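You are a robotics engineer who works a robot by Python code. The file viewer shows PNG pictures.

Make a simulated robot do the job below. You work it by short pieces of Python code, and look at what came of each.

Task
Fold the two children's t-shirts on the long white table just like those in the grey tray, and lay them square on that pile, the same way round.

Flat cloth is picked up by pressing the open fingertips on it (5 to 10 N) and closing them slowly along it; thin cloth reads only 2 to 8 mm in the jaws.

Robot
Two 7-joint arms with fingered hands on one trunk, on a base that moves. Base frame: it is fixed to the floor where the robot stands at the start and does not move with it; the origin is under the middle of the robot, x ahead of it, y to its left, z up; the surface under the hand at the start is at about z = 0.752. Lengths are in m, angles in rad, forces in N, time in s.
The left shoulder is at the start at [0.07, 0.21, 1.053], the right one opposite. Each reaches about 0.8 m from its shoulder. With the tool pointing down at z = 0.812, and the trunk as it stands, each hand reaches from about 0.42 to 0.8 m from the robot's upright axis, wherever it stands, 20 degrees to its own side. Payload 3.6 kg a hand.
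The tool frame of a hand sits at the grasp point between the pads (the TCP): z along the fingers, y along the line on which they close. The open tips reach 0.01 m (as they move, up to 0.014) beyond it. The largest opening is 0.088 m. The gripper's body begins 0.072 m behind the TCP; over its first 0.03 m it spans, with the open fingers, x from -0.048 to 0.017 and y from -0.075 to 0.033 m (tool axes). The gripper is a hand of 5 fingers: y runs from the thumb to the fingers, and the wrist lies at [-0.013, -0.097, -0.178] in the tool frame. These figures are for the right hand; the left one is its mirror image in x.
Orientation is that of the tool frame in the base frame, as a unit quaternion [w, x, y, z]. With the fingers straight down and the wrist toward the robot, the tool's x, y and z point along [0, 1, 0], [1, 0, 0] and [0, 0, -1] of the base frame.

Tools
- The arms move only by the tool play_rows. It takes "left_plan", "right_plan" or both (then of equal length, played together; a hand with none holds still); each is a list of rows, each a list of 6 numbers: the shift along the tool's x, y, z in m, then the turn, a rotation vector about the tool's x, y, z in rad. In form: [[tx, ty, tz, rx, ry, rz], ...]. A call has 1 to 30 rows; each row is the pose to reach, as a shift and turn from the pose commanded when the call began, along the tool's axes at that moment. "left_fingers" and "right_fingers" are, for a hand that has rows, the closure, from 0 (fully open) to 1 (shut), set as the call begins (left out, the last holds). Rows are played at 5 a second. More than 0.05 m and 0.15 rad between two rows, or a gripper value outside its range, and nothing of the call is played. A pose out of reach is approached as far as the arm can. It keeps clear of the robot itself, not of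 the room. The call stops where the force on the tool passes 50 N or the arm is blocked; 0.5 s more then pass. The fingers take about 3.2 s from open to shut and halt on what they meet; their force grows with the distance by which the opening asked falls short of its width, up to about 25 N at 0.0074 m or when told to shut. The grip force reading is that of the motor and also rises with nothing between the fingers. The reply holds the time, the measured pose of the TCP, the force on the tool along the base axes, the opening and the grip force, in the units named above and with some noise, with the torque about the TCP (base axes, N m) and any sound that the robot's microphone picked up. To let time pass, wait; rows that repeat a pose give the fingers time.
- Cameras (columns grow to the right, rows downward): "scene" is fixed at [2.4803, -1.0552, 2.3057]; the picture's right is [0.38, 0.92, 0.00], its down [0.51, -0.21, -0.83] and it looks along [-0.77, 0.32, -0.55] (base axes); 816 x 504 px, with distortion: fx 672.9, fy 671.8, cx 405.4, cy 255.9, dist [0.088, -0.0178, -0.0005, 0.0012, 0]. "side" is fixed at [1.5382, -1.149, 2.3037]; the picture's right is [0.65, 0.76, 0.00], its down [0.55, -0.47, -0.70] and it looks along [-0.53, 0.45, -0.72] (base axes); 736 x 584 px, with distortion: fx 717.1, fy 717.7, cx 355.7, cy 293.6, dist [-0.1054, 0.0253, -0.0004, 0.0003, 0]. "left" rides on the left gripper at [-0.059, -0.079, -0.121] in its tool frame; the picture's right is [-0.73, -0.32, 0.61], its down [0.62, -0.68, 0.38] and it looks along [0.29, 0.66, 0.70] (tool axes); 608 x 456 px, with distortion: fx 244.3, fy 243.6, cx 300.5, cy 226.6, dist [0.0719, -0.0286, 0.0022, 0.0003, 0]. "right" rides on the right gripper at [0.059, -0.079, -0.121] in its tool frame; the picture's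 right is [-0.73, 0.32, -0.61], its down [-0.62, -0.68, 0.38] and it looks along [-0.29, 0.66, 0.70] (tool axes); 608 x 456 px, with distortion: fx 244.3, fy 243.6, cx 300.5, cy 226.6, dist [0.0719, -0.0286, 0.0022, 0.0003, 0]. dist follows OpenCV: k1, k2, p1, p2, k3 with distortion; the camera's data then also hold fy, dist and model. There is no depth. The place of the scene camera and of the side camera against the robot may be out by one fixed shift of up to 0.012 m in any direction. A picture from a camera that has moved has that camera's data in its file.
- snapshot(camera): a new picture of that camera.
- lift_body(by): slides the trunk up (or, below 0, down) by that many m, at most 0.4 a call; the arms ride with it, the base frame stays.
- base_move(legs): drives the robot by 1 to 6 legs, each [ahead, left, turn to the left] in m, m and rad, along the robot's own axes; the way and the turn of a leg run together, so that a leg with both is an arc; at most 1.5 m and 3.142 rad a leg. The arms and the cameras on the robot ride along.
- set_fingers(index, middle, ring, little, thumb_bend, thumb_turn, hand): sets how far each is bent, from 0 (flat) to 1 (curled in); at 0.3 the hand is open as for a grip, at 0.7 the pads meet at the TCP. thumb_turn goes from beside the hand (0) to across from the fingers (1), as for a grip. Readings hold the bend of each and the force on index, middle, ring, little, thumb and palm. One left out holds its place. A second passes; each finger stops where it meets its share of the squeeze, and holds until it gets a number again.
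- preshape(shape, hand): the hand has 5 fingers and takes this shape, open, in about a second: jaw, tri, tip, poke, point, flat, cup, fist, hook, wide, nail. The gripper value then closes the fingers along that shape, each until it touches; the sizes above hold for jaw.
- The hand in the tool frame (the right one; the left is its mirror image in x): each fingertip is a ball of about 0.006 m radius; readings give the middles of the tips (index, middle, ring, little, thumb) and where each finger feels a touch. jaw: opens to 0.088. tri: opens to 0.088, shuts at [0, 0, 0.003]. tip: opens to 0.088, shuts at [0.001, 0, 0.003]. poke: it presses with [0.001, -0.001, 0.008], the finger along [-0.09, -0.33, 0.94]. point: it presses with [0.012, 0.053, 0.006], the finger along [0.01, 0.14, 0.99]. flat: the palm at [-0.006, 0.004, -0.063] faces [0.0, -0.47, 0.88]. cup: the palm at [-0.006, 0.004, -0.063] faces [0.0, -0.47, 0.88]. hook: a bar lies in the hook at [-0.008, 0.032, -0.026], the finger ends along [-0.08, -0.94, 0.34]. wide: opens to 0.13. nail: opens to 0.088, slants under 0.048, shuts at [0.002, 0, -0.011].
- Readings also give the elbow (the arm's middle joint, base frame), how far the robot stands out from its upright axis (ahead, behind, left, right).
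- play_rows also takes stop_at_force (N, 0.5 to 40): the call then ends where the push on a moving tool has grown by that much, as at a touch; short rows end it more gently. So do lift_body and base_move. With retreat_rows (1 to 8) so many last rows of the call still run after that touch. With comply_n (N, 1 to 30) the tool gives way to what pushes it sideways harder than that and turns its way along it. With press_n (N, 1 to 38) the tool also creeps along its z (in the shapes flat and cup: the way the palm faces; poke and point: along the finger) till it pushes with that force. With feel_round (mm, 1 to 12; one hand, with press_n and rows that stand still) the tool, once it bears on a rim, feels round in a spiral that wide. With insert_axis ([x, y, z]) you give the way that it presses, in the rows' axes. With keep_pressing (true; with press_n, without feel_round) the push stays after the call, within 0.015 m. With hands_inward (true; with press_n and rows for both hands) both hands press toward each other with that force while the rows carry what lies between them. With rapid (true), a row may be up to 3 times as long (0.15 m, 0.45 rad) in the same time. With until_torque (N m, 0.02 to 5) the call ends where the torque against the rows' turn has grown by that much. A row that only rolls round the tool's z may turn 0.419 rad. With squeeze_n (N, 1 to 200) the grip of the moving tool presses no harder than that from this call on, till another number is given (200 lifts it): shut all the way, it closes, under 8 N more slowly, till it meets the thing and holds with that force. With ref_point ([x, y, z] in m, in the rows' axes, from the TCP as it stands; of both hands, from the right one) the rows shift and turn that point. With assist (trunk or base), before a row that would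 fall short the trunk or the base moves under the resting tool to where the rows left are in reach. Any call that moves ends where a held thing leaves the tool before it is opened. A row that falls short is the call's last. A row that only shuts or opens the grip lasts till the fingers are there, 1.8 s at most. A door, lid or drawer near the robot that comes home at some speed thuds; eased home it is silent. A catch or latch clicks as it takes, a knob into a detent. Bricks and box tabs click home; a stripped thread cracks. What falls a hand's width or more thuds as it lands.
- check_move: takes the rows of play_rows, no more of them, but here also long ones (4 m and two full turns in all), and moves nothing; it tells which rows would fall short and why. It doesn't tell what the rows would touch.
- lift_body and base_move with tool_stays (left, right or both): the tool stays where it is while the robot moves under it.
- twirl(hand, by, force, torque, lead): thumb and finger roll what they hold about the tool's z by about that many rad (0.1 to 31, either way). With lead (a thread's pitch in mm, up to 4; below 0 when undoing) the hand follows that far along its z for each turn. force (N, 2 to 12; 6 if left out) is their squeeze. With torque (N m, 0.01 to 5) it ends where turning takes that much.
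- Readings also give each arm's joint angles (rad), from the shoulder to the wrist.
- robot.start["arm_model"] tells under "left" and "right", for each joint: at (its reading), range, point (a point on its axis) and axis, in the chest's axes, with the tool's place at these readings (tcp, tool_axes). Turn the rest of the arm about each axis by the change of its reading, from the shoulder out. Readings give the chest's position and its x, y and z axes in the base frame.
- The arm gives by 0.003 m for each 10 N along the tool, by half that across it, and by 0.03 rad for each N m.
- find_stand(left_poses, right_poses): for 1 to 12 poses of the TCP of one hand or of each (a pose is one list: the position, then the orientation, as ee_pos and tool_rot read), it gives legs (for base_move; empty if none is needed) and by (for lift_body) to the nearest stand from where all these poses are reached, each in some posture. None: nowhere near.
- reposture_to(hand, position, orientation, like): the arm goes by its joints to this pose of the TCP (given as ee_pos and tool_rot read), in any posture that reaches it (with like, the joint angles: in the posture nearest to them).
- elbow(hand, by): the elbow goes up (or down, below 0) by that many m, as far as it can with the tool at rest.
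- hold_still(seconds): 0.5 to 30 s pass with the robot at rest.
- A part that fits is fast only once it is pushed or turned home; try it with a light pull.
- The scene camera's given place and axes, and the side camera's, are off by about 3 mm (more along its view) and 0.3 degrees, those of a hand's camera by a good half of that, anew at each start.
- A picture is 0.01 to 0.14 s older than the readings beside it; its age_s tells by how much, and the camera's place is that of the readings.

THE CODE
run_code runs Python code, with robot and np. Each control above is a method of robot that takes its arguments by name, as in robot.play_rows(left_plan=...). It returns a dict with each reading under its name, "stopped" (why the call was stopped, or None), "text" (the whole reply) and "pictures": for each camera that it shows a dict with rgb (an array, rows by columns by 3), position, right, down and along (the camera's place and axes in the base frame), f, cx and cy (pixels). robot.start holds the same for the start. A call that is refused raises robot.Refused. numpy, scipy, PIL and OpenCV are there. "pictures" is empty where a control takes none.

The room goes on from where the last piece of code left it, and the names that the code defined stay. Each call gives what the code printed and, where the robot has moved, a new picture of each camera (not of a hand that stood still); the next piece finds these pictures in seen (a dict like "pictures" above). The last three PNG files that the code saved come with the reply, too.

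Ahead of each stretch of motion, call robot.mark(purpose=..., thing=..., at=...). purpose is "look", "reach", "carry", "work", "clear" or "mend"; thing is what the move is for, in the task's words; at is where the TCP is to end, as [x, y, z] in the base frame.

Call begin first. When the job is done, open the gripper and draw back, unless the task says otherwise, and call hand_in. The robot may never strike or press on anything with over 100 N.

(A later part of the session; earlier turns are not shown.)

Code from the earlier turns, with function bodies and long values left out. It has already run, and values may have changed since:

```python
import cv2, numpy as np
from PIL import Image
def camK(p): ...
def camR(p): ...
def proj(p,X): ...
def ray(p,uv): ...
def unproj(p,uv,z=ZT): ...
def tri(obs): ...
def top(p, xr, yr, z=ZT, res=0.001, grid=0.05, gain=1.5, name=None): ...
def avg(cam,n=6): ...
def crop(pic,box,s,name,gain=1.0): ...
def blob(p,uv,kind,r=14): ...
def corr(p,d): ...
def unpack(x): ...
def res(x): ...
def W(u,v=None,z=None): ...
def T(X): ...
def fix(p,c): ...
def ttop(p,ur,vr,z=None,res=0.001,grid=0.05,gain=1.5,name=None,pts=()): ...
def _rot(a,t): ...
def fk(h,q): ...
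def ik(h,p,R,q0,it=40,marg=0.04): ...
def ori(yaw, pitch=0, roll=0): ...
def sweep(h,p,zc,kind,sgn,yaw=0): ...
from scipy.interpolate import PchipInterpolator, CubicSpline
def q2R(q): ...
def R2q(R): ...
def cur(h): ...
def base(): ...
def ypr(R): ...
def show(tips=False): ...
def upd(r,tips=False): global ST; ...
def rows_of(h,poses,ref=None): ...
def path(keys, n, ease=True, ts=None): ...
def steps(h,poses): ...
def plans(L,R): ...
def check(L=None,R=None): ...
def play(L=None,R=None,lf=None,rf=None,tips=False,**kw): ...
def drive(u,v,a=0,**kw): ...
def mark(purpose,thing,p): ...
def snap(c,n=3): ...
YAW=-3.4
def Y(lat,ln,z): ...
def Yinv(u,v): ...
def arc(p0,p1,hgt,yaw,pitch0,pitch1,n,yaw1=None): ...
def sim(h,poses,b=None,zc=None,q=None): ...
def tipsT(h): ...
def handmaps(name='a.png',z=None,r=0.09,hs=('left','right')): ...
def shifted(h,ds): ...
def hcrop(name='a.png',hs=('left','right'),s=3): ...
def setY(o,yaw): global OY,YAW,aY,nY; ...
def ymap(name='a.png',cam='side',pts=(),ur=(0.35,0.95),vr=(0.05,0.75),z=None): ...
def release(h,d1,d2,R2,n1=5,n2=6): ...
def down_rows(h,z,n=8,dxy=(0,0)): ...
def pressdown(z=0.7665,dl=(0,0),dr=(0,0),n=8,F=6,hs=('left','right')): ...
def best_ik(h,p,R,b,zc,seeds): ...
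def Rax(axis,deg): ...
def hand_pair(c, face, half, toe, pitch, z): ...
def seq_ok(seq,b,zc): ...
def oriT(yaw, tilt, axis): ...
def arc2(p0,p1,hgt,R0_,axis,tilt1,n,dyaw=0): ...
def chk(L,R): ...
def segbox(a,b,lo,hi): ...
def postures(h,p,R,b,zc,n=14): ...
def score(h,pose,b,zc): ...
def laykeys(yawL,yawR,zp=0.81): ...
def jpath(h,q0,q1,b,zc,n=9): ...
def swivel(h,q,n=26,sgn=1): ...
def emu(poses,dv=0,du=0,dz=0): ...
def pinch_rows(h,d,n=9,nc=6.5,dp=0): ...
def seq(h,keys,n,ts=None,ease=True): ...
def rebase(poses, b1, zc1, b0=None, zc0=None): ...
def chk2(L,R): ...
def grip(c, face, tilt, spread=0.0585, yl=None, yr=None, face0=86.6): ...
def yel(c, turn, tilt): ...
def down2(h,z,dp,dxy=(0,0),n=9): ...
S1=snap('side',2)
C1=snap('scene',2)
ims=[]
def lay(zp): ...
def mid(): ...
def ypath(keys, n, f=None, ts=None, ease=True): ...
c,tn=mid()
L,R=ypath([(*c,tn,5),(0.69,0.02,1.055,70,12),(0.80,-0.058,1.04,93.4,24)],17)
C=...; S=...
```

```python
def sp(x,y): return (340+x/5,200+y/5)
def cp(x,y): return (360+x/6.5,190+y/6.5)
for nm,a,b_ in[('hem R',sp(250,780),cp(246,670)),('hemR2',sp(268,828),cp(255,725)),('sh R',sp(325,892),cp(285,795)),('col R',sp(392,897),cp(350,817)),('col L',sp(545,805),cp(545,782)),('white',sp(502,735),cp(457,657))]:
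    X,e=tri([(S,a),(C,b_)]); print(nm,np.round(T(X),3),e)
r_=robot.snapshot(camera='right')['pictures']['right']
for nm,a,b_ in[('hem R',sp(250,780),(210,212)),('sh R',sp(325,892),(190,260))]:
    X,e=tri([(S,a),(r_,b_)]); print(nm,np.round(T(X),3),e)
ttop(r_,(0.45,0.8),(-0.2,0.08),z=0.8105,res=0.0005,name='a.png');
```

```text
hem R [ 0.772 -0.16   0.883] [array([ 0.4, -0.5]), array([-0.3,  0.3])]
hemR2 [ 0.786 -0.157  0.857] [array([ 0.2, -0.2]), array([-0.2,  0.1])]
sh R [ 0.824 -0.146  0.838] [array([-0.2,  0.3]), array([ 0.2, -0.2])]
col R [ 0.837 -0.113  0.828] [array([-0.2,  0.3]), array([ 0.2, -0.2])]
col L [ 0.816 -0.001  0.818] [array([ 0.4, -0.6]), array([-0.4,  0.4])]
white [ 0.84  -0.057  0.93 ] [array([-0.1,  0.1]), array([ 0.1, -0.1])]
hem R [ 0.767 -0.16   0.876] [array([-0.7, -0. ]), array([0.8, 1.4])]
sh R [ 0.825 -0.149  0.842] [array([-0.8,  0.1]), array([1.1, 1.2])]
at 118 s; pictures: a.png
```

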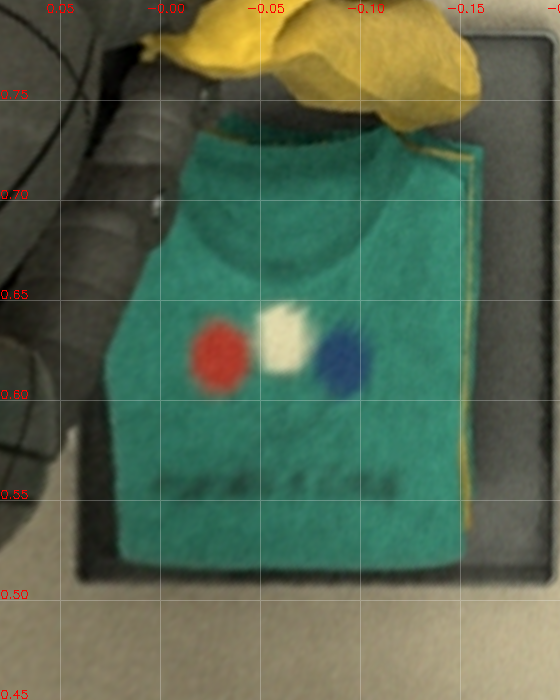

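```python
c,tn=mid()
L,R=ypath([(*c,tn,24),(0.795,-0.057,0.99,93.4,26),(0.755,-0.057,0.972,93.4,28),(0.70,-0.057,0.95,93.4,30),(0.62,-0.057,0.897,93.4,33),(0.558,-0.057,0.856,93.4,36)],20)
print(steps('left',L),steps('right',R))
def pilemap(z,name='a.png',n=1):
    global S,C
    S=snap('side',n); C=snap('scene',n)
    box=[(0.517,0.026),(0.517,-0.143),(0.712,0.033),(0.712,-0.147),(0.737,-0.007),(0.737,-0.107)]
    Image.fromarray(np.hstack([ttop(p,(0.45,0.82),(-0.22,0.1),z=z,res=0.0005,pts=box,gain=1.6) for p in(S,C)])).save(name)
    a=np.array(Image.fromarray(np.clip(S['rgb']*1.8,0,255).astype(np.uint8)).crop((320,245,480,400)).resize((800,775),Image.BICUBIC))
    b=np.array(Image.fromarray(np.clip(C['rgb']*1.8,0,255).astype(np.uint8)).crop((365,228,470,330)).resize((798,775),Image.BICUBIC))
    Image.fromarray(np.hstack([a,b])).save('b.png')
if chk(L,R):
    mark('carry','yellow t-shirt',L[-1][0]); play(L,R); pilemap(0.83)
```

```text
(np.float64(0.027664992608941022), 0.01725547766032791) (np.float64(0.027664992608941022), 0.017255477660327884)
every row is in reach
t 122.7 stopped None base [ 0.204 -0.201  0.611] chest z 1.2572
  left [0.5575 0.0017 0.8556] [14.9 35.1 -8.8] F [0.3, -0.8, -1.2] open 0.0 grip 24.6 [0.1, 0.0, 0.0, 0.0, 0.0, 0.1] q [0.37, 0.534, -1.395, 1.92, -0.808, -0.878, 1.587]
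  right [ 0.5573 -0.1139  0.8551] [165.2 -35.1  -8.7] F [-0.3, 0.6, -0.4] open 0.0 grip 25.4 [0.0, 0.0, 0.0, 0.0, 0.1, 0.0] q [1.428, 0.635, -2.183, 2.18, 0.93, -1.0, -0.604]
["left joints allow a turn about the tool's z of: [3.665, -1.047]", "right joints allow a turn about the tool's z of: [2.793, -1.571]"]
at 124 s; pictures: scene, right, left, side, a.png, b.png
```

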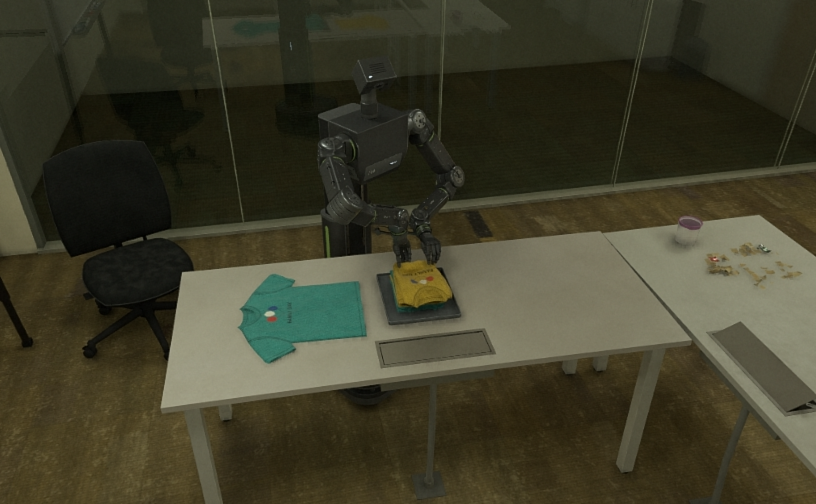

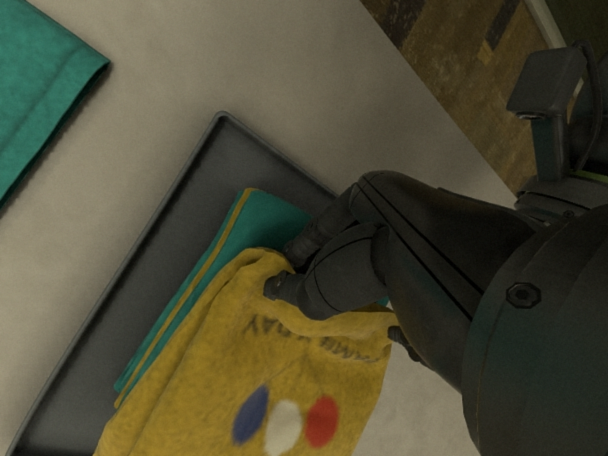

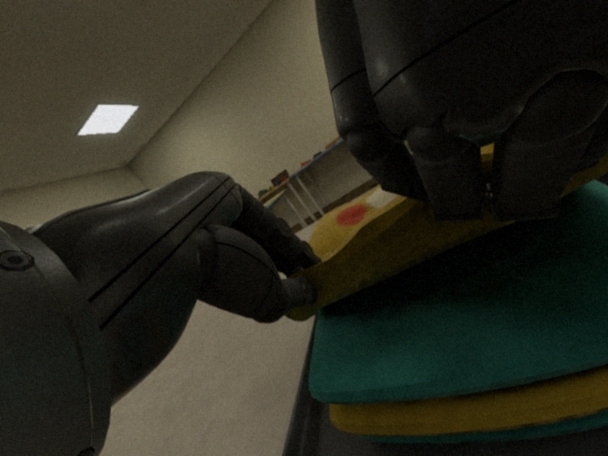

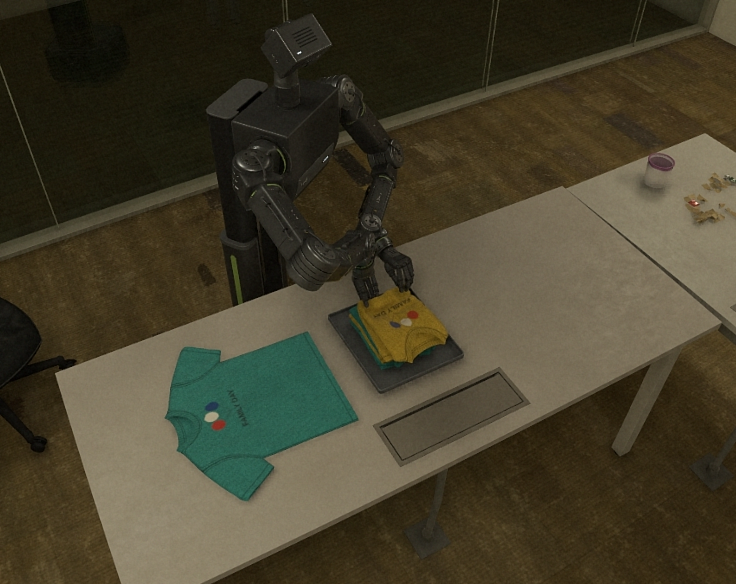

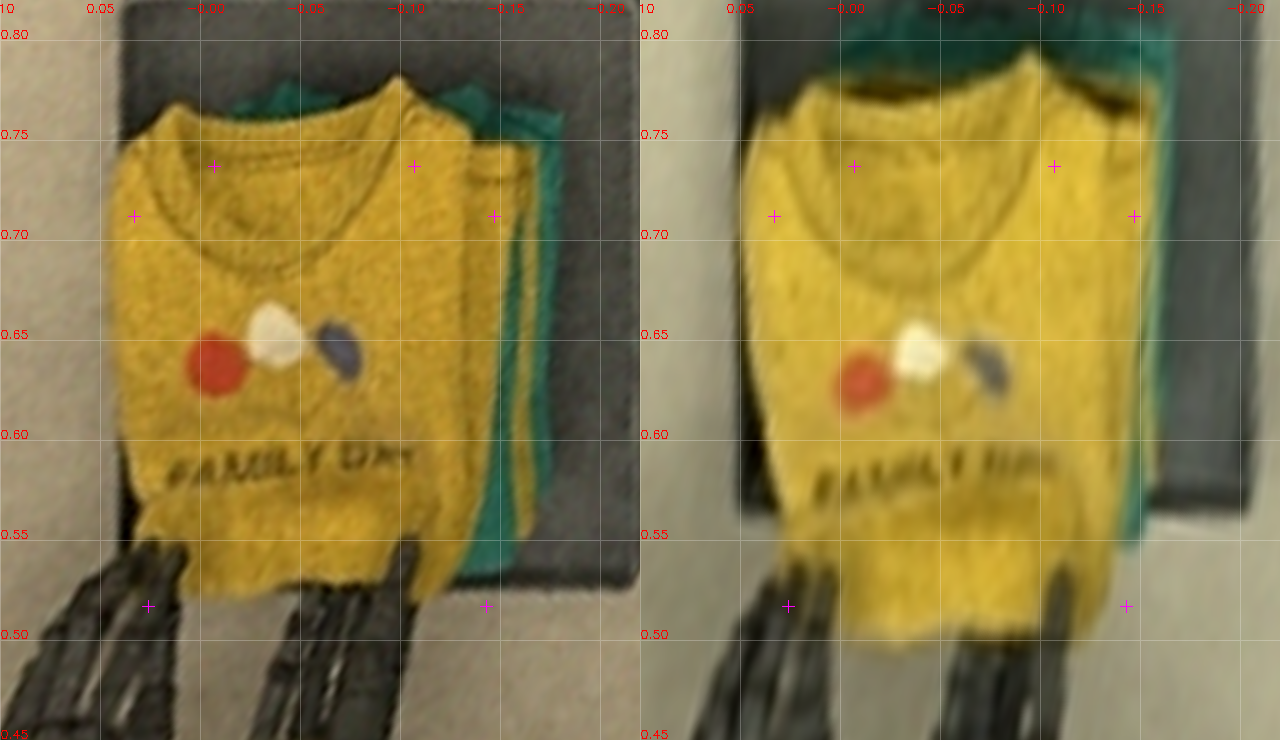

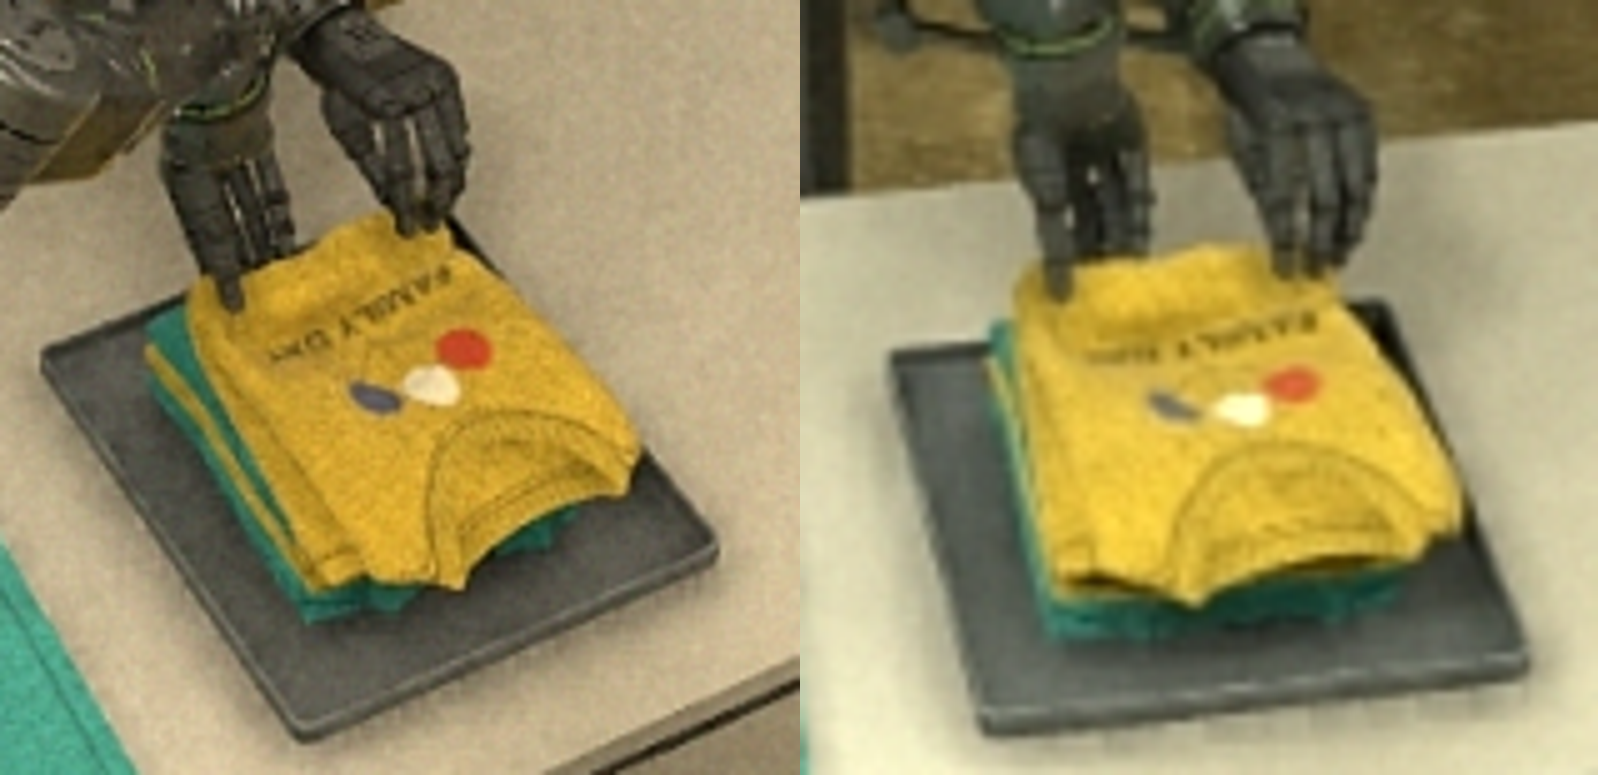

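```python
c,tn=mid()
L,R=ypath([(*c,tn,36),(0.544,-0.060,0.847,90.5,37),(0.533,-0.061,0.839,89,38)],7)
if chk(L,R):
    mark('carry','yellow t-shirt',L[-1][0]); play(L,R); pilemap(0.828)
```

```text
every row is in reach
t 129.8 stopped None base [ 0.204 -0.201  0.611] chest z 1.2572
  left [ 0.538  -0.0025  0.8394] [10.9 37.3 -8.9] F [-0.1, -0.5, -0.4] open 0.0 grip 25.0 [0.0, 0.0, 0.0, 0.0, 0.1, 0.0] q [0.321, 0.583, -1.403, 1.892, -0.965, -0.775, 1.698]
  right [ 0.5289 -0.1182  0.8396] [160.8 -37.2  -9.1] F [0.1, 0.8, -0.4] open 0.0 grip 24.6 [0.1, 0.0, 0.1, 0.1, 0.1, 0.0] q [1.33, 0.569, -2.173, 2.197, 0.792, -1.103, -0.401]
["left joints allow a turn about the tool's z of: [3.665, -1.047]", "right joints allow a turn about the tool's z of: [2.793, -1.571]"]
at 131 s; pictures: scene, right, left, side, a.png, b.png
```

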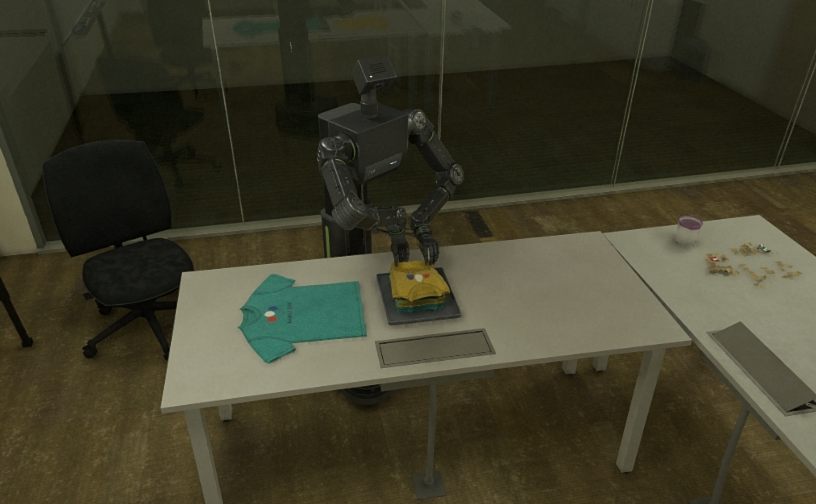

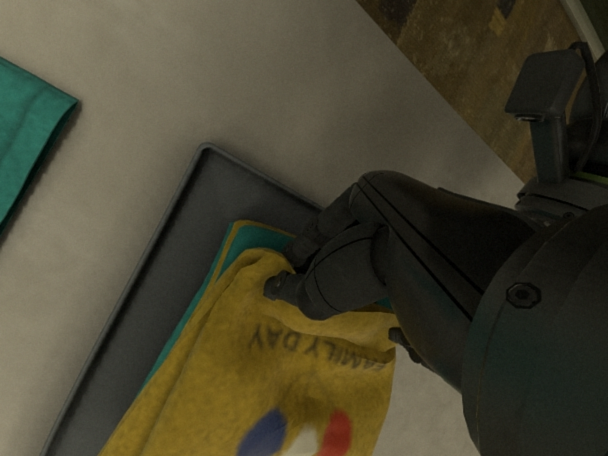

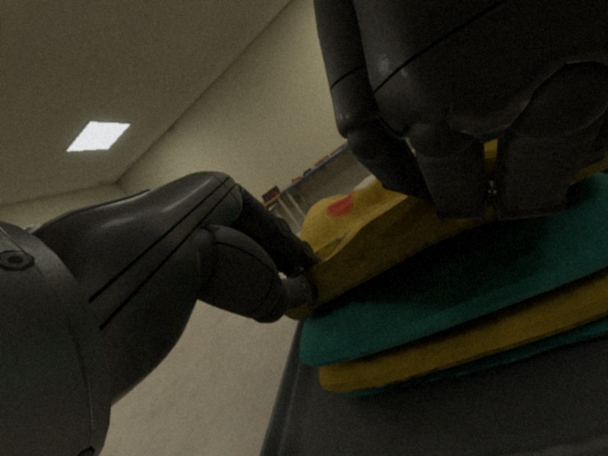

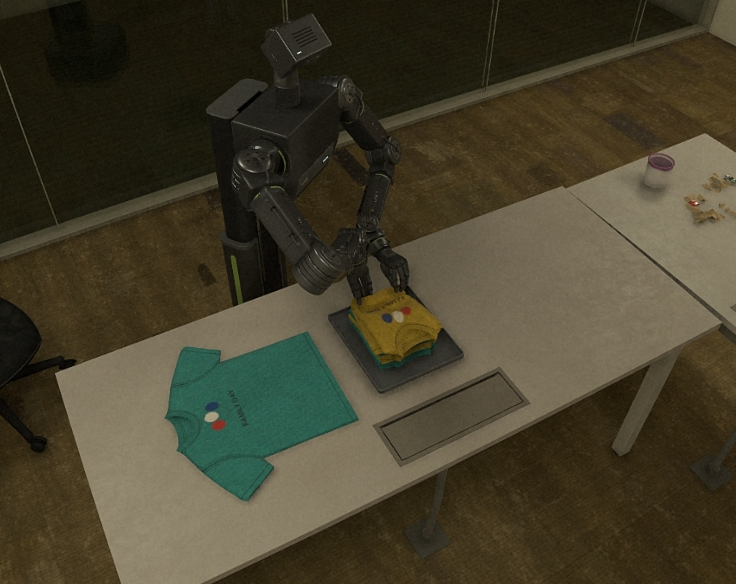

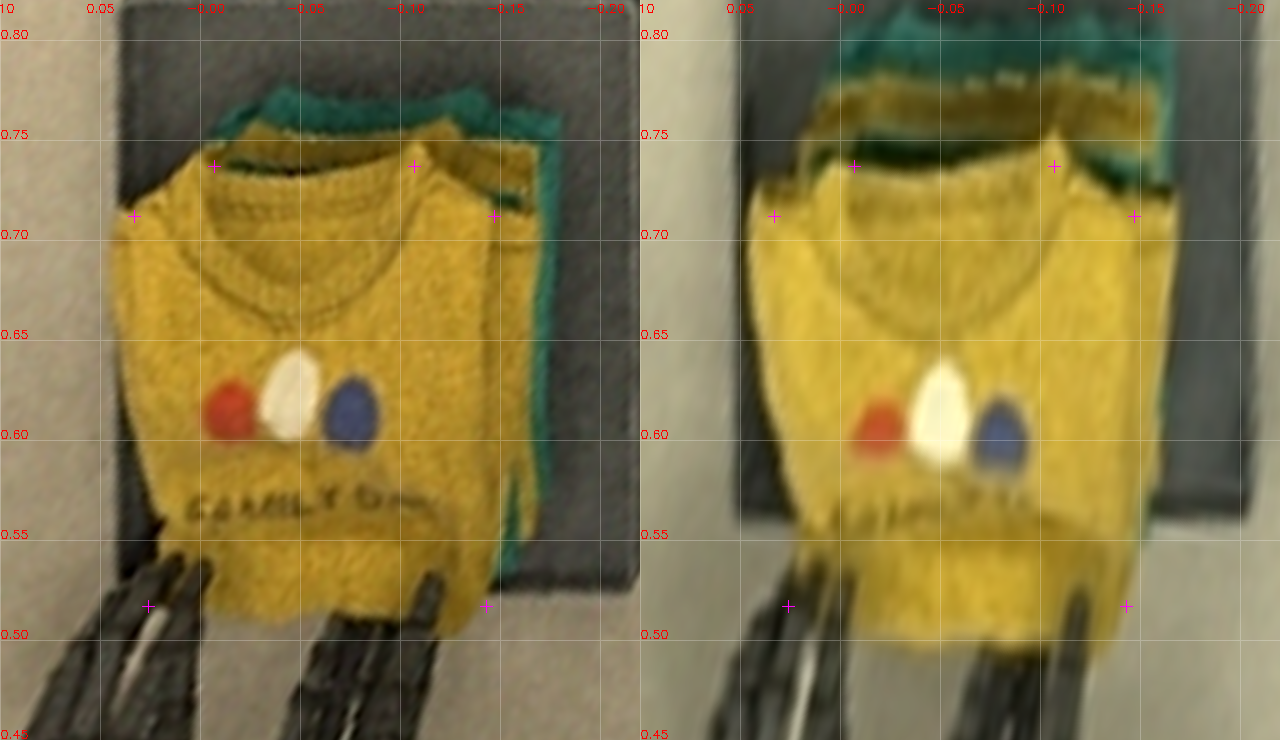

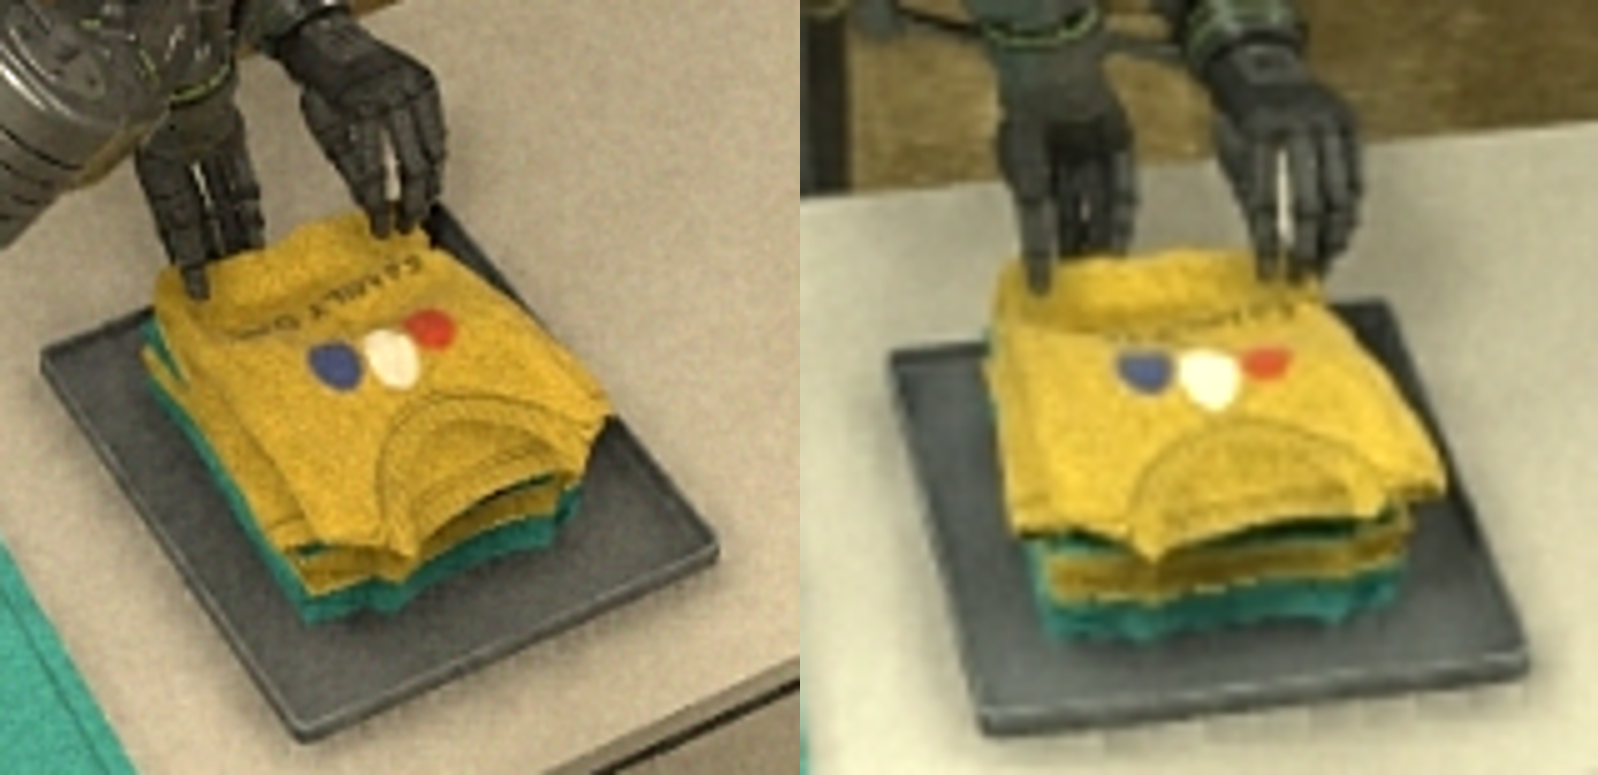

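```python
c,tn=mid()
L,R=ypath([(*c,tn,38),(c[0]-0.004,c[1],c[2]+0.002,tn,38),(c[0]-0.02,c[1],c[2]+0.004,tn,38),(c[0]-0.048,c[1],c[2]+0.018,tn,34),(c[0]-0.05,c[1]-0.01,c[2]+0.085,tn-15,15)],13,ts=[0,0.2,0.42,0.64,1],ease=False)
print(steps('left',L),steps('right',R))
if chk(L,R):
    mark('clear','yellow t-shirt',L[-1][0]); play(L,R,0.54,0.54); pilemap(0.828,n=3)
```

```text
(np.float64(0.02031749281846751), 0.12845732214283184) (np.float64(0.0198696649357001), 0.12845732214283184)
every row is in reach
t 136.9 stopped None base [ 0.204 -0.201  0.611] chest z 1.2575
  left [ 0.5018 -0.014   0.9241] [-7.4 14.6 -3.4] F [-0.2, 0.4, -0.8] open 0.0409 grip 0.0 [0.0, 0.1, 0.0, 0.1, 0.1, 0.0] q [0.752, 0.707, -1.515, 2.321, 0.087, -1.023, 1.035]
  right [ 0.4638 -0.1255  0.9245] [148.1 -14.6  -3.4] F [-0.3, -0.2, -0.1] open 0.0409 grip 0.1 [0.0, 0.0, 0.0, 0.0, 0.1, 0.0] q [1.395, 0.784, -1.988, 2.436, 1.117, -0.941, -0.286]
["left joints allow a turn about the tool's z of: [1.222, -0.349]", "right joints allow a turn about the tool's z of: [0.175, -1.745]"]
at 137 s; pictures: scene, right, left, side, a.png, b.png
```

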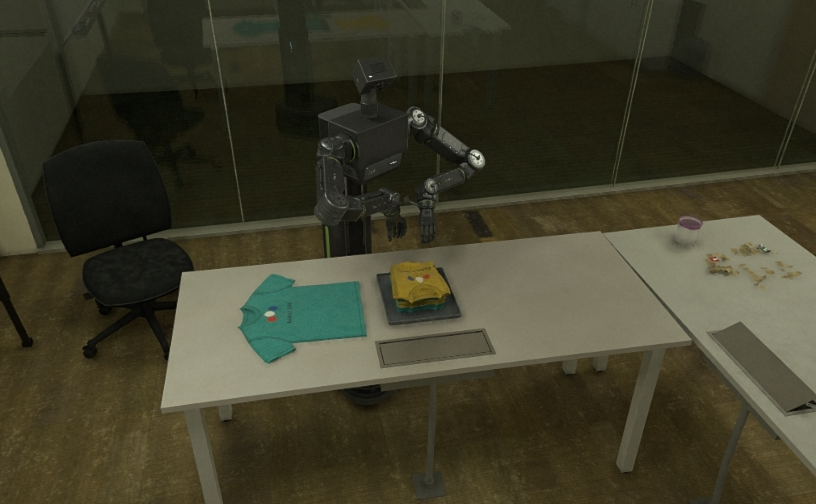

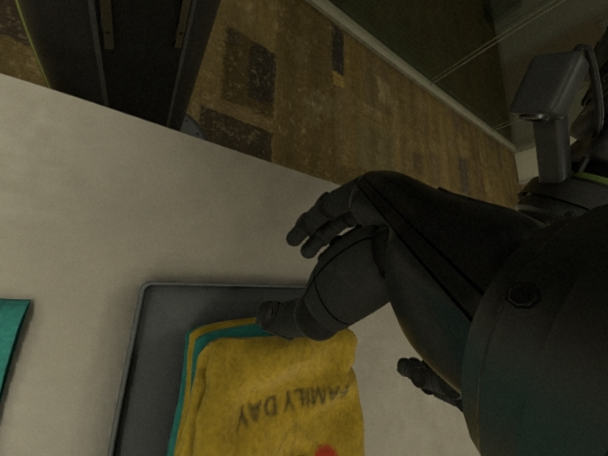

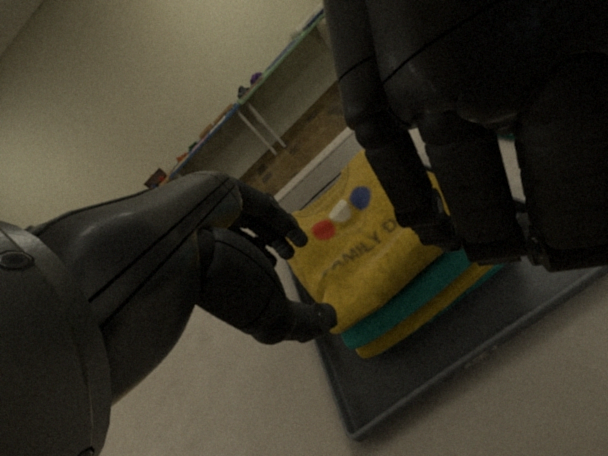

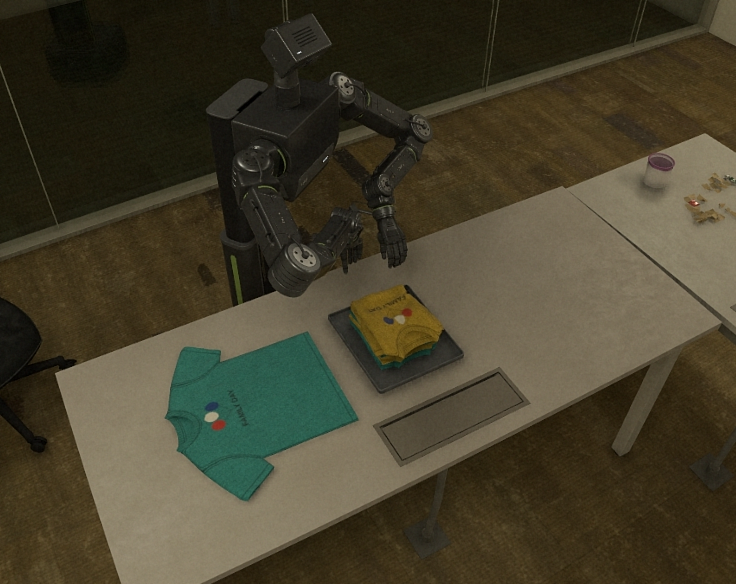

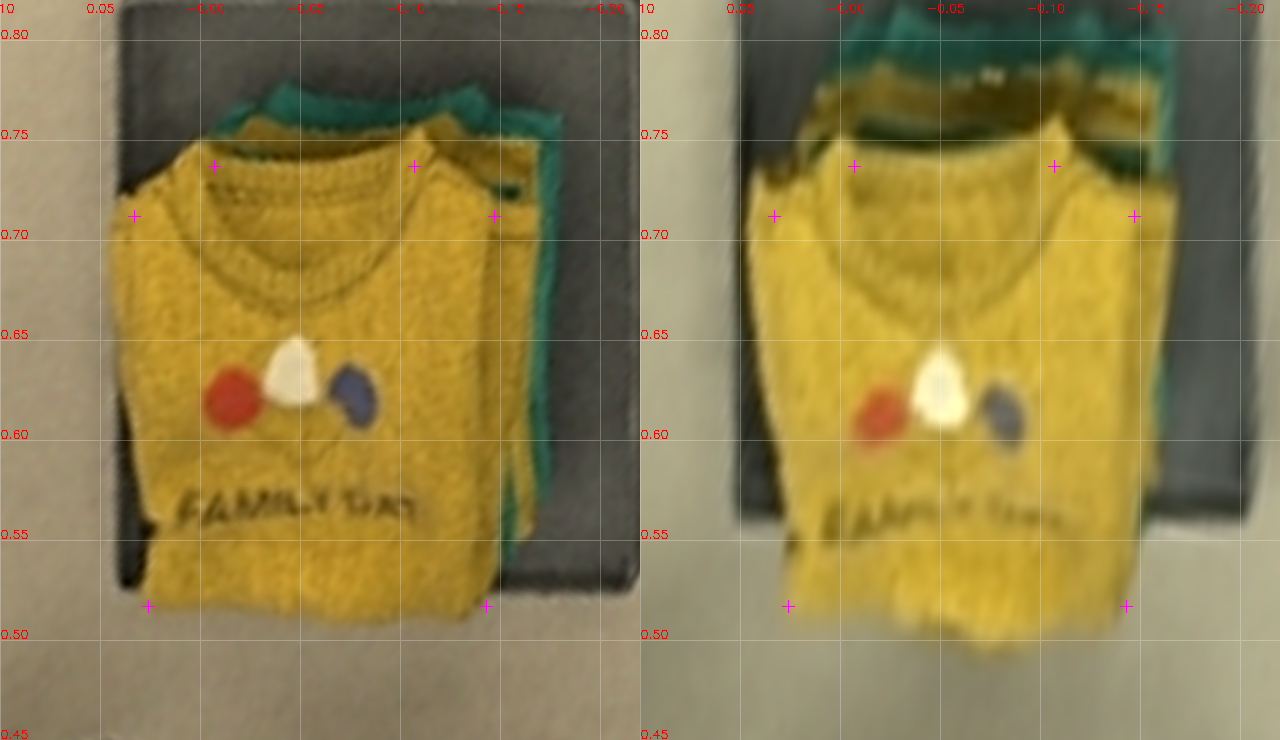

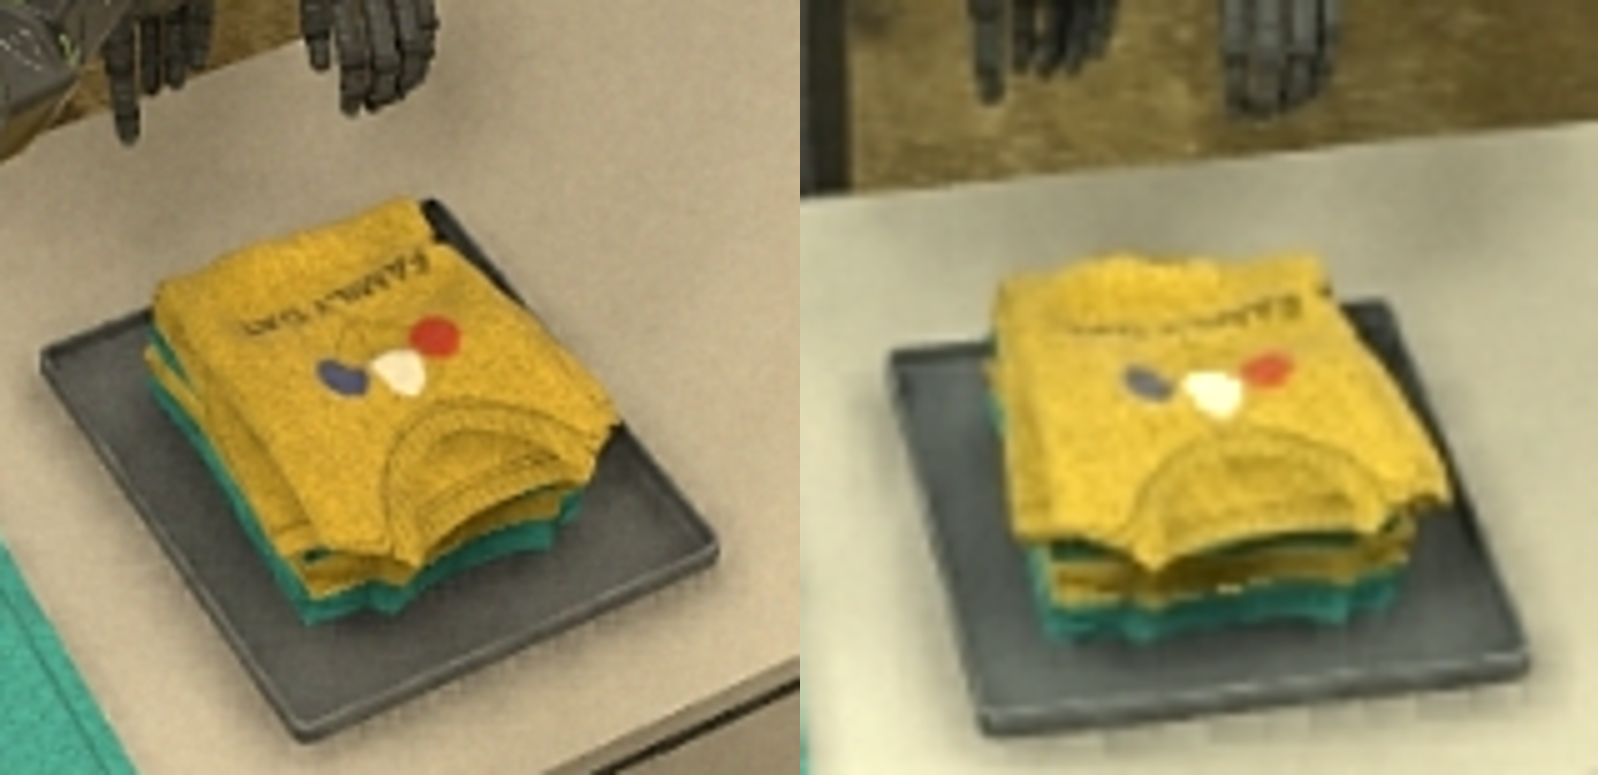

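```python
def mp(x,y,which,z):
    # pixel of the pile map -> camera pixel
    u=0.82-y*0.0005; v=0.1-(x-(640 if which=='C' else 0))*0.0005
    return tuple(proj(C if which=='C' else S,W([u,v,z])))
for nm,a,b_ in[('colL',(200,141),(838,136)),('colR',(419,125),(1058,116)),('hemR',(538,205),(1175,190)),('hemL',(120,195),(757,172)),('red',(232,400),(880,418)),('white',(291,375),(939,390)),('blue',(352,398),(1003,417)),('F',(190,508),(833,525)),('foldtop',(350,620),(990,648))]:
    X,e=tri([(S,mp(*a,'S',0.828)),(C,mp(*b_,'C',0.828))]); print(nm,np.round(T(X),3),e)
l=avg('left',4); r_=avg('right',4)
crop(l,(270,140,520,380),4,'a.png',3.0); crop(r_,(140,290,400,456),4.5,'b.png',2.6)
```

```text
colL [0.747 0.002 0.824] [array([ 0., -0.]), array([-0.,  0.])]
colR [ 0.753 -0.107  0.822] [array([-0.1,  0.1]), array([ 0.1, -0.1])]
hemR [ 0.71  -0.165  0.817] [array([-0.1,  0.1]), array([ 0.1, -0.1])]
hemL [0.711 0.049 0.811] [array([-0.2,  0.3]), array([ 0.2, -0.2])]
red [ 0.632 -0.025  0.844] [array([-0.1,  0.1]), array([ 0.1, -0.1])]
white [ 0.643 -0.053  0.842] [array([-0.1,  0.2]), array([ 0.1, -0.1])]
blue [ 0.635 -0.086  0.846] [array([-0.2,  0.3]), array([ 0.2, -0.2])]
F [ 0.576 -0.001  0.84 ] [array([ 0.1, -0.1]), array([-0.1,  0.1])]
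foldtop [ 0.523 -0.082  0.846] [array([ 0.4, -0.5]), array([-0.3,  0.3])]
at 137 s; pictures: a.png, b.png
```

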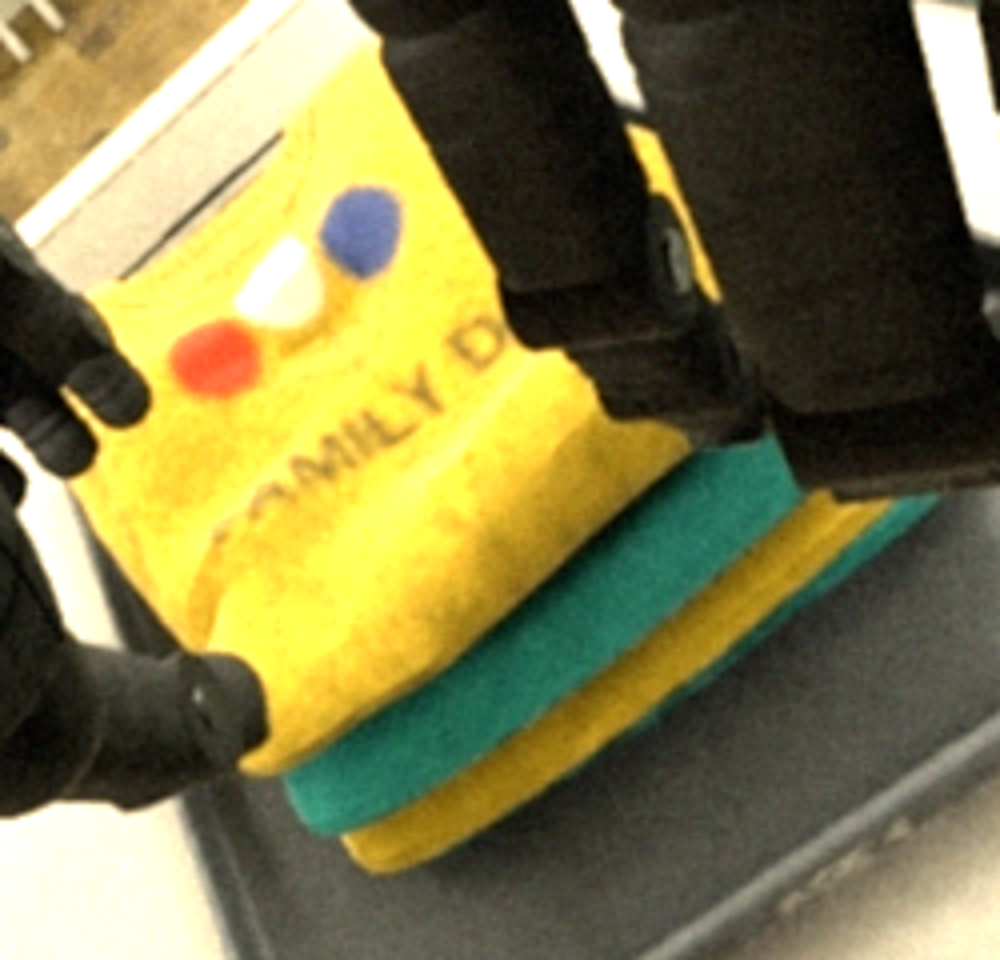

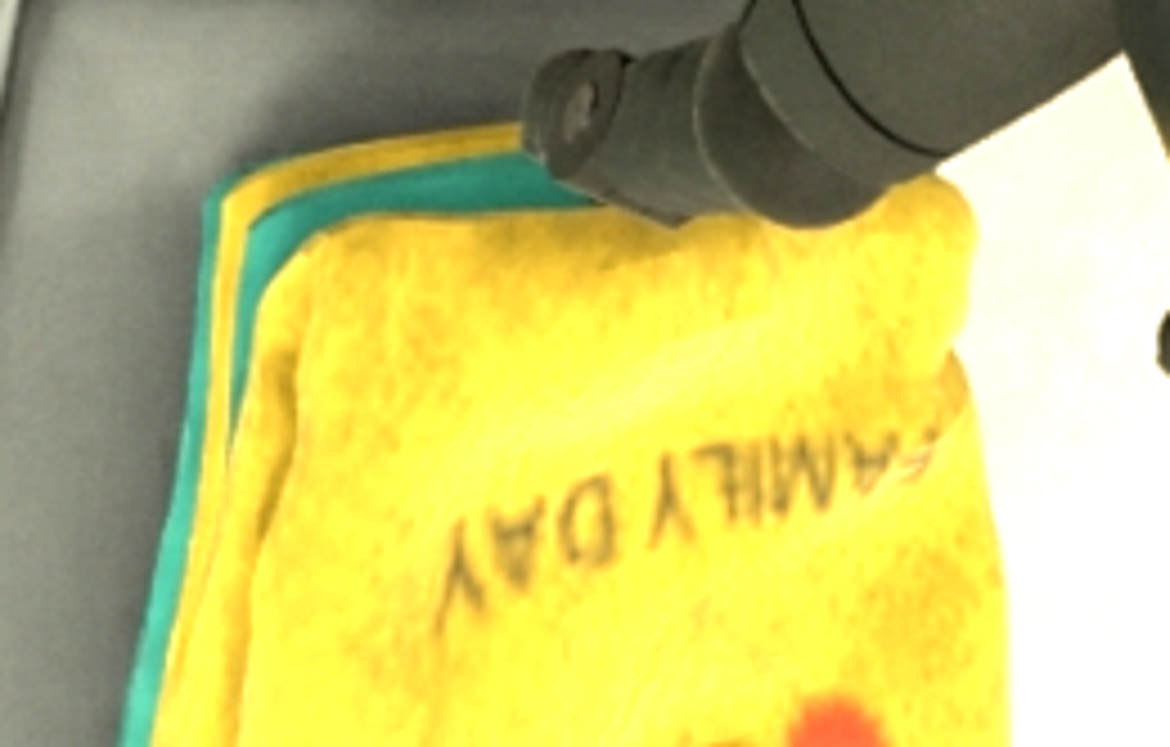

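```python
def tuckpose(h,u,vball,zball):
    R=ori(5,0,0) if h=='left' else ori(-5,0,0)
    sgn=1 if h=='left' else -1
    R=Rax([1,0,0],-12*sgn)@R      # tips lean inward
    mid_=np.array([-0.0025*sgn,0,0.0025])
    return (np.array([u,vball,zball])-R@mid_,R)
tl=[tuckpose('left',0.675,v,z) for v,z in((0.068,0.86),(0.066,0.809),(0.044,0.816),(0.031,0.828),(0.036,0.86),(0.04,0.93))]
tr=[tuckpose('right',0.675,v,z) for v,z in((-0.184,0.86),(-0.182,0.813),(-0.160,0.818),(-0.147,0.828),(-0.152,0.86),(-0.17,0.93))]
print(tl[0][1][:,2],tr[0][1][:,2])
AR=path([cur('right'),(np.array([0.53,-0.19,0.93]),ori(100,-3)),(np.array([0.62,-0.21,0.91]),ori(40,0)),tr[0]],27,ease=False)
AL=path([cur('left'),(np.array([0.59,0.05,0.915]),ori(0,5)),tl[0]],27)
print(steps('left',AL),steps('right',AR))
chk(AL+tl[1:],AR+tr[1:])
```

```text
[ 0.         -0.20791169 -0.9781476 ] [ 0.          0.20791169 -0.9781476 ]
(np.float64(0.01220880446792839), 0.03109210821870874) (np.float64(0.011795091388557407), 0.10392236764473085)
right hand would fall short: row 4, 5, 6, 7, 8, 9, 10, 11, 12, 13, 14, 15 (row 4: joint 4 at its end (1 is at the shoulder); short by 0.005 m and 0.035 rad; another posture of the arm reaches the last pose; with assist the robot looks for a place from which the rows are in reach)
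at 137 s; pictures: scene, side
```

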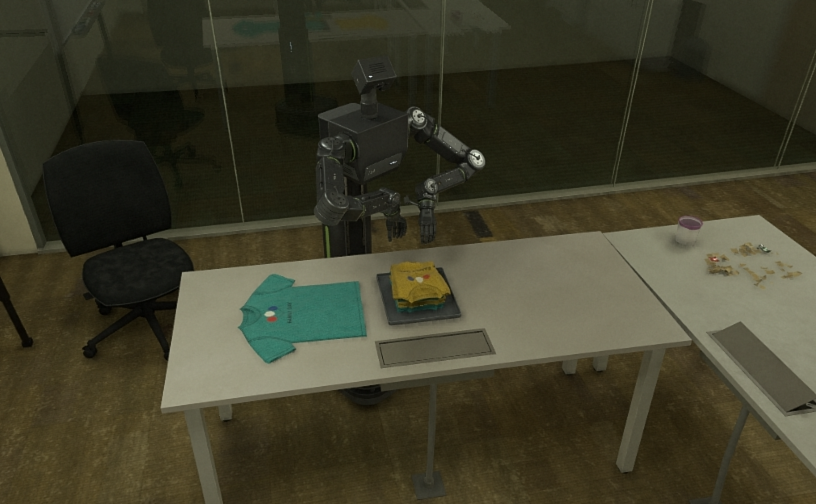

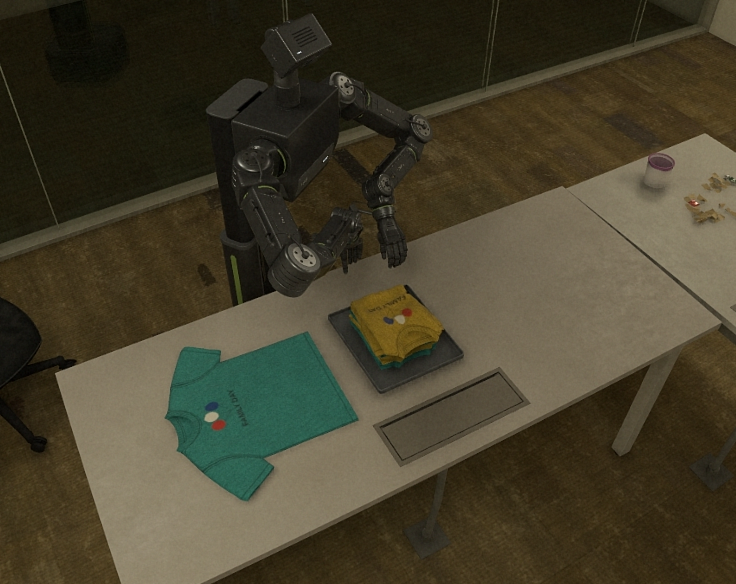

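```python
AR=path([cur('right'),(np.array([0.57,-0.14,0.915]),ori(115,-8)),(np.array([0.655,-0.175,0.895]),ori(55,-3)),tr[0]],22,ease=False)
AL=path([cur('left'),(np.array([0.59,0.05,0.915]),ori(0,5)),tl[0]],22)
print(steps('left',AL),steps('right',AR))
if chk(AL+tl[1:],AR+tr[1:]) and steps('right',AR)[1]<0.15:
    mark('reach','yellow t-shirt',tl[1][0]); play(AL,AR); hcrop('a.png')
```

```text
(np.float64(0.01498391515318562), 0.0371358075537297) (np.float64(0.018261907080664816), 0.15765347423780315)
every row is in reach
at 137 s; pictures: scene, side
```

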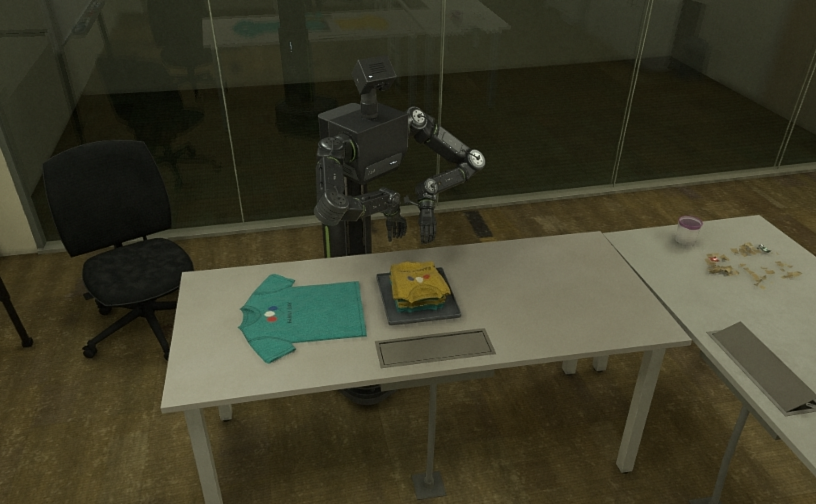

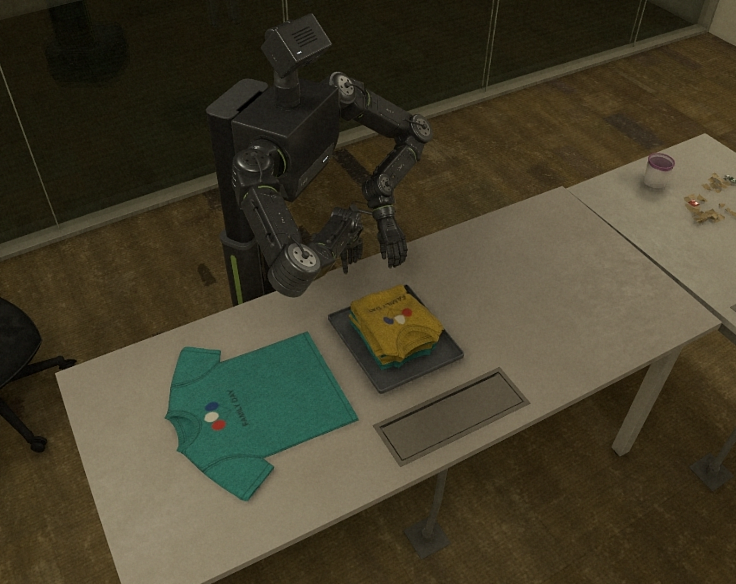

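```python
AR=path([cur('right'),(np.array([0.57,-0.14,0.915]),ori(115,-8)),(np.array([0.655,-0.175,0.895]),ori(55,-3)),tr[0]],24,ease=False)
AL=path([cur('left'),(np.array([0.59,0.05,0.915]),ori(0,5)),tl[0]],24)
AR+=path([tr[0],tr[1]],4); AL+=path([tl[0],tl[1]],4)
print(steps('left',AL),steps('right',AR))
mark('reach','yellow t-shirt',tl[1][0]); play(AL,AR); hcrop('a.png')
```

```text
(np.float64(0.018445998904345125), 0.03425544877072791) (np.float64(0.017001569755419402), 0.14451568471798656)
t 142.9 stopped None base [ 0.204 -0.201  0.611] chest z 1.2563
  left [0.6756 0.0694 0.8114] [  4.8  -0.9 -11.8] F [0.1, 0.2, 0.1] open 0.0409 grip 0.1 [0.1, 0.0, 0.0, 0.0, 0.0, 0.0] q [0.918, 0.274, -1.447, 1.234, 0.787, -0.674, 0.661]
  right [ 0.6746 -0.1872  0.8147] [-5.1 -1.1 12.1] F [0.1, -1.0, 1.3] open 0.0409 grip 0.1 [0.0, 0.1, 0.1, 0.0, 0.0, 0.0] q [0.761, 1.075, -1.653, 2.101, 0.082, -1.272, 2.253]
["left joints allow a turn about the tool's z of: [0.175, -1.571]", "right joints allow a turn about the tool's z of: [0.175, -6.109]"]
at 143 s; pictures: scene, right, left, side, a.png
```

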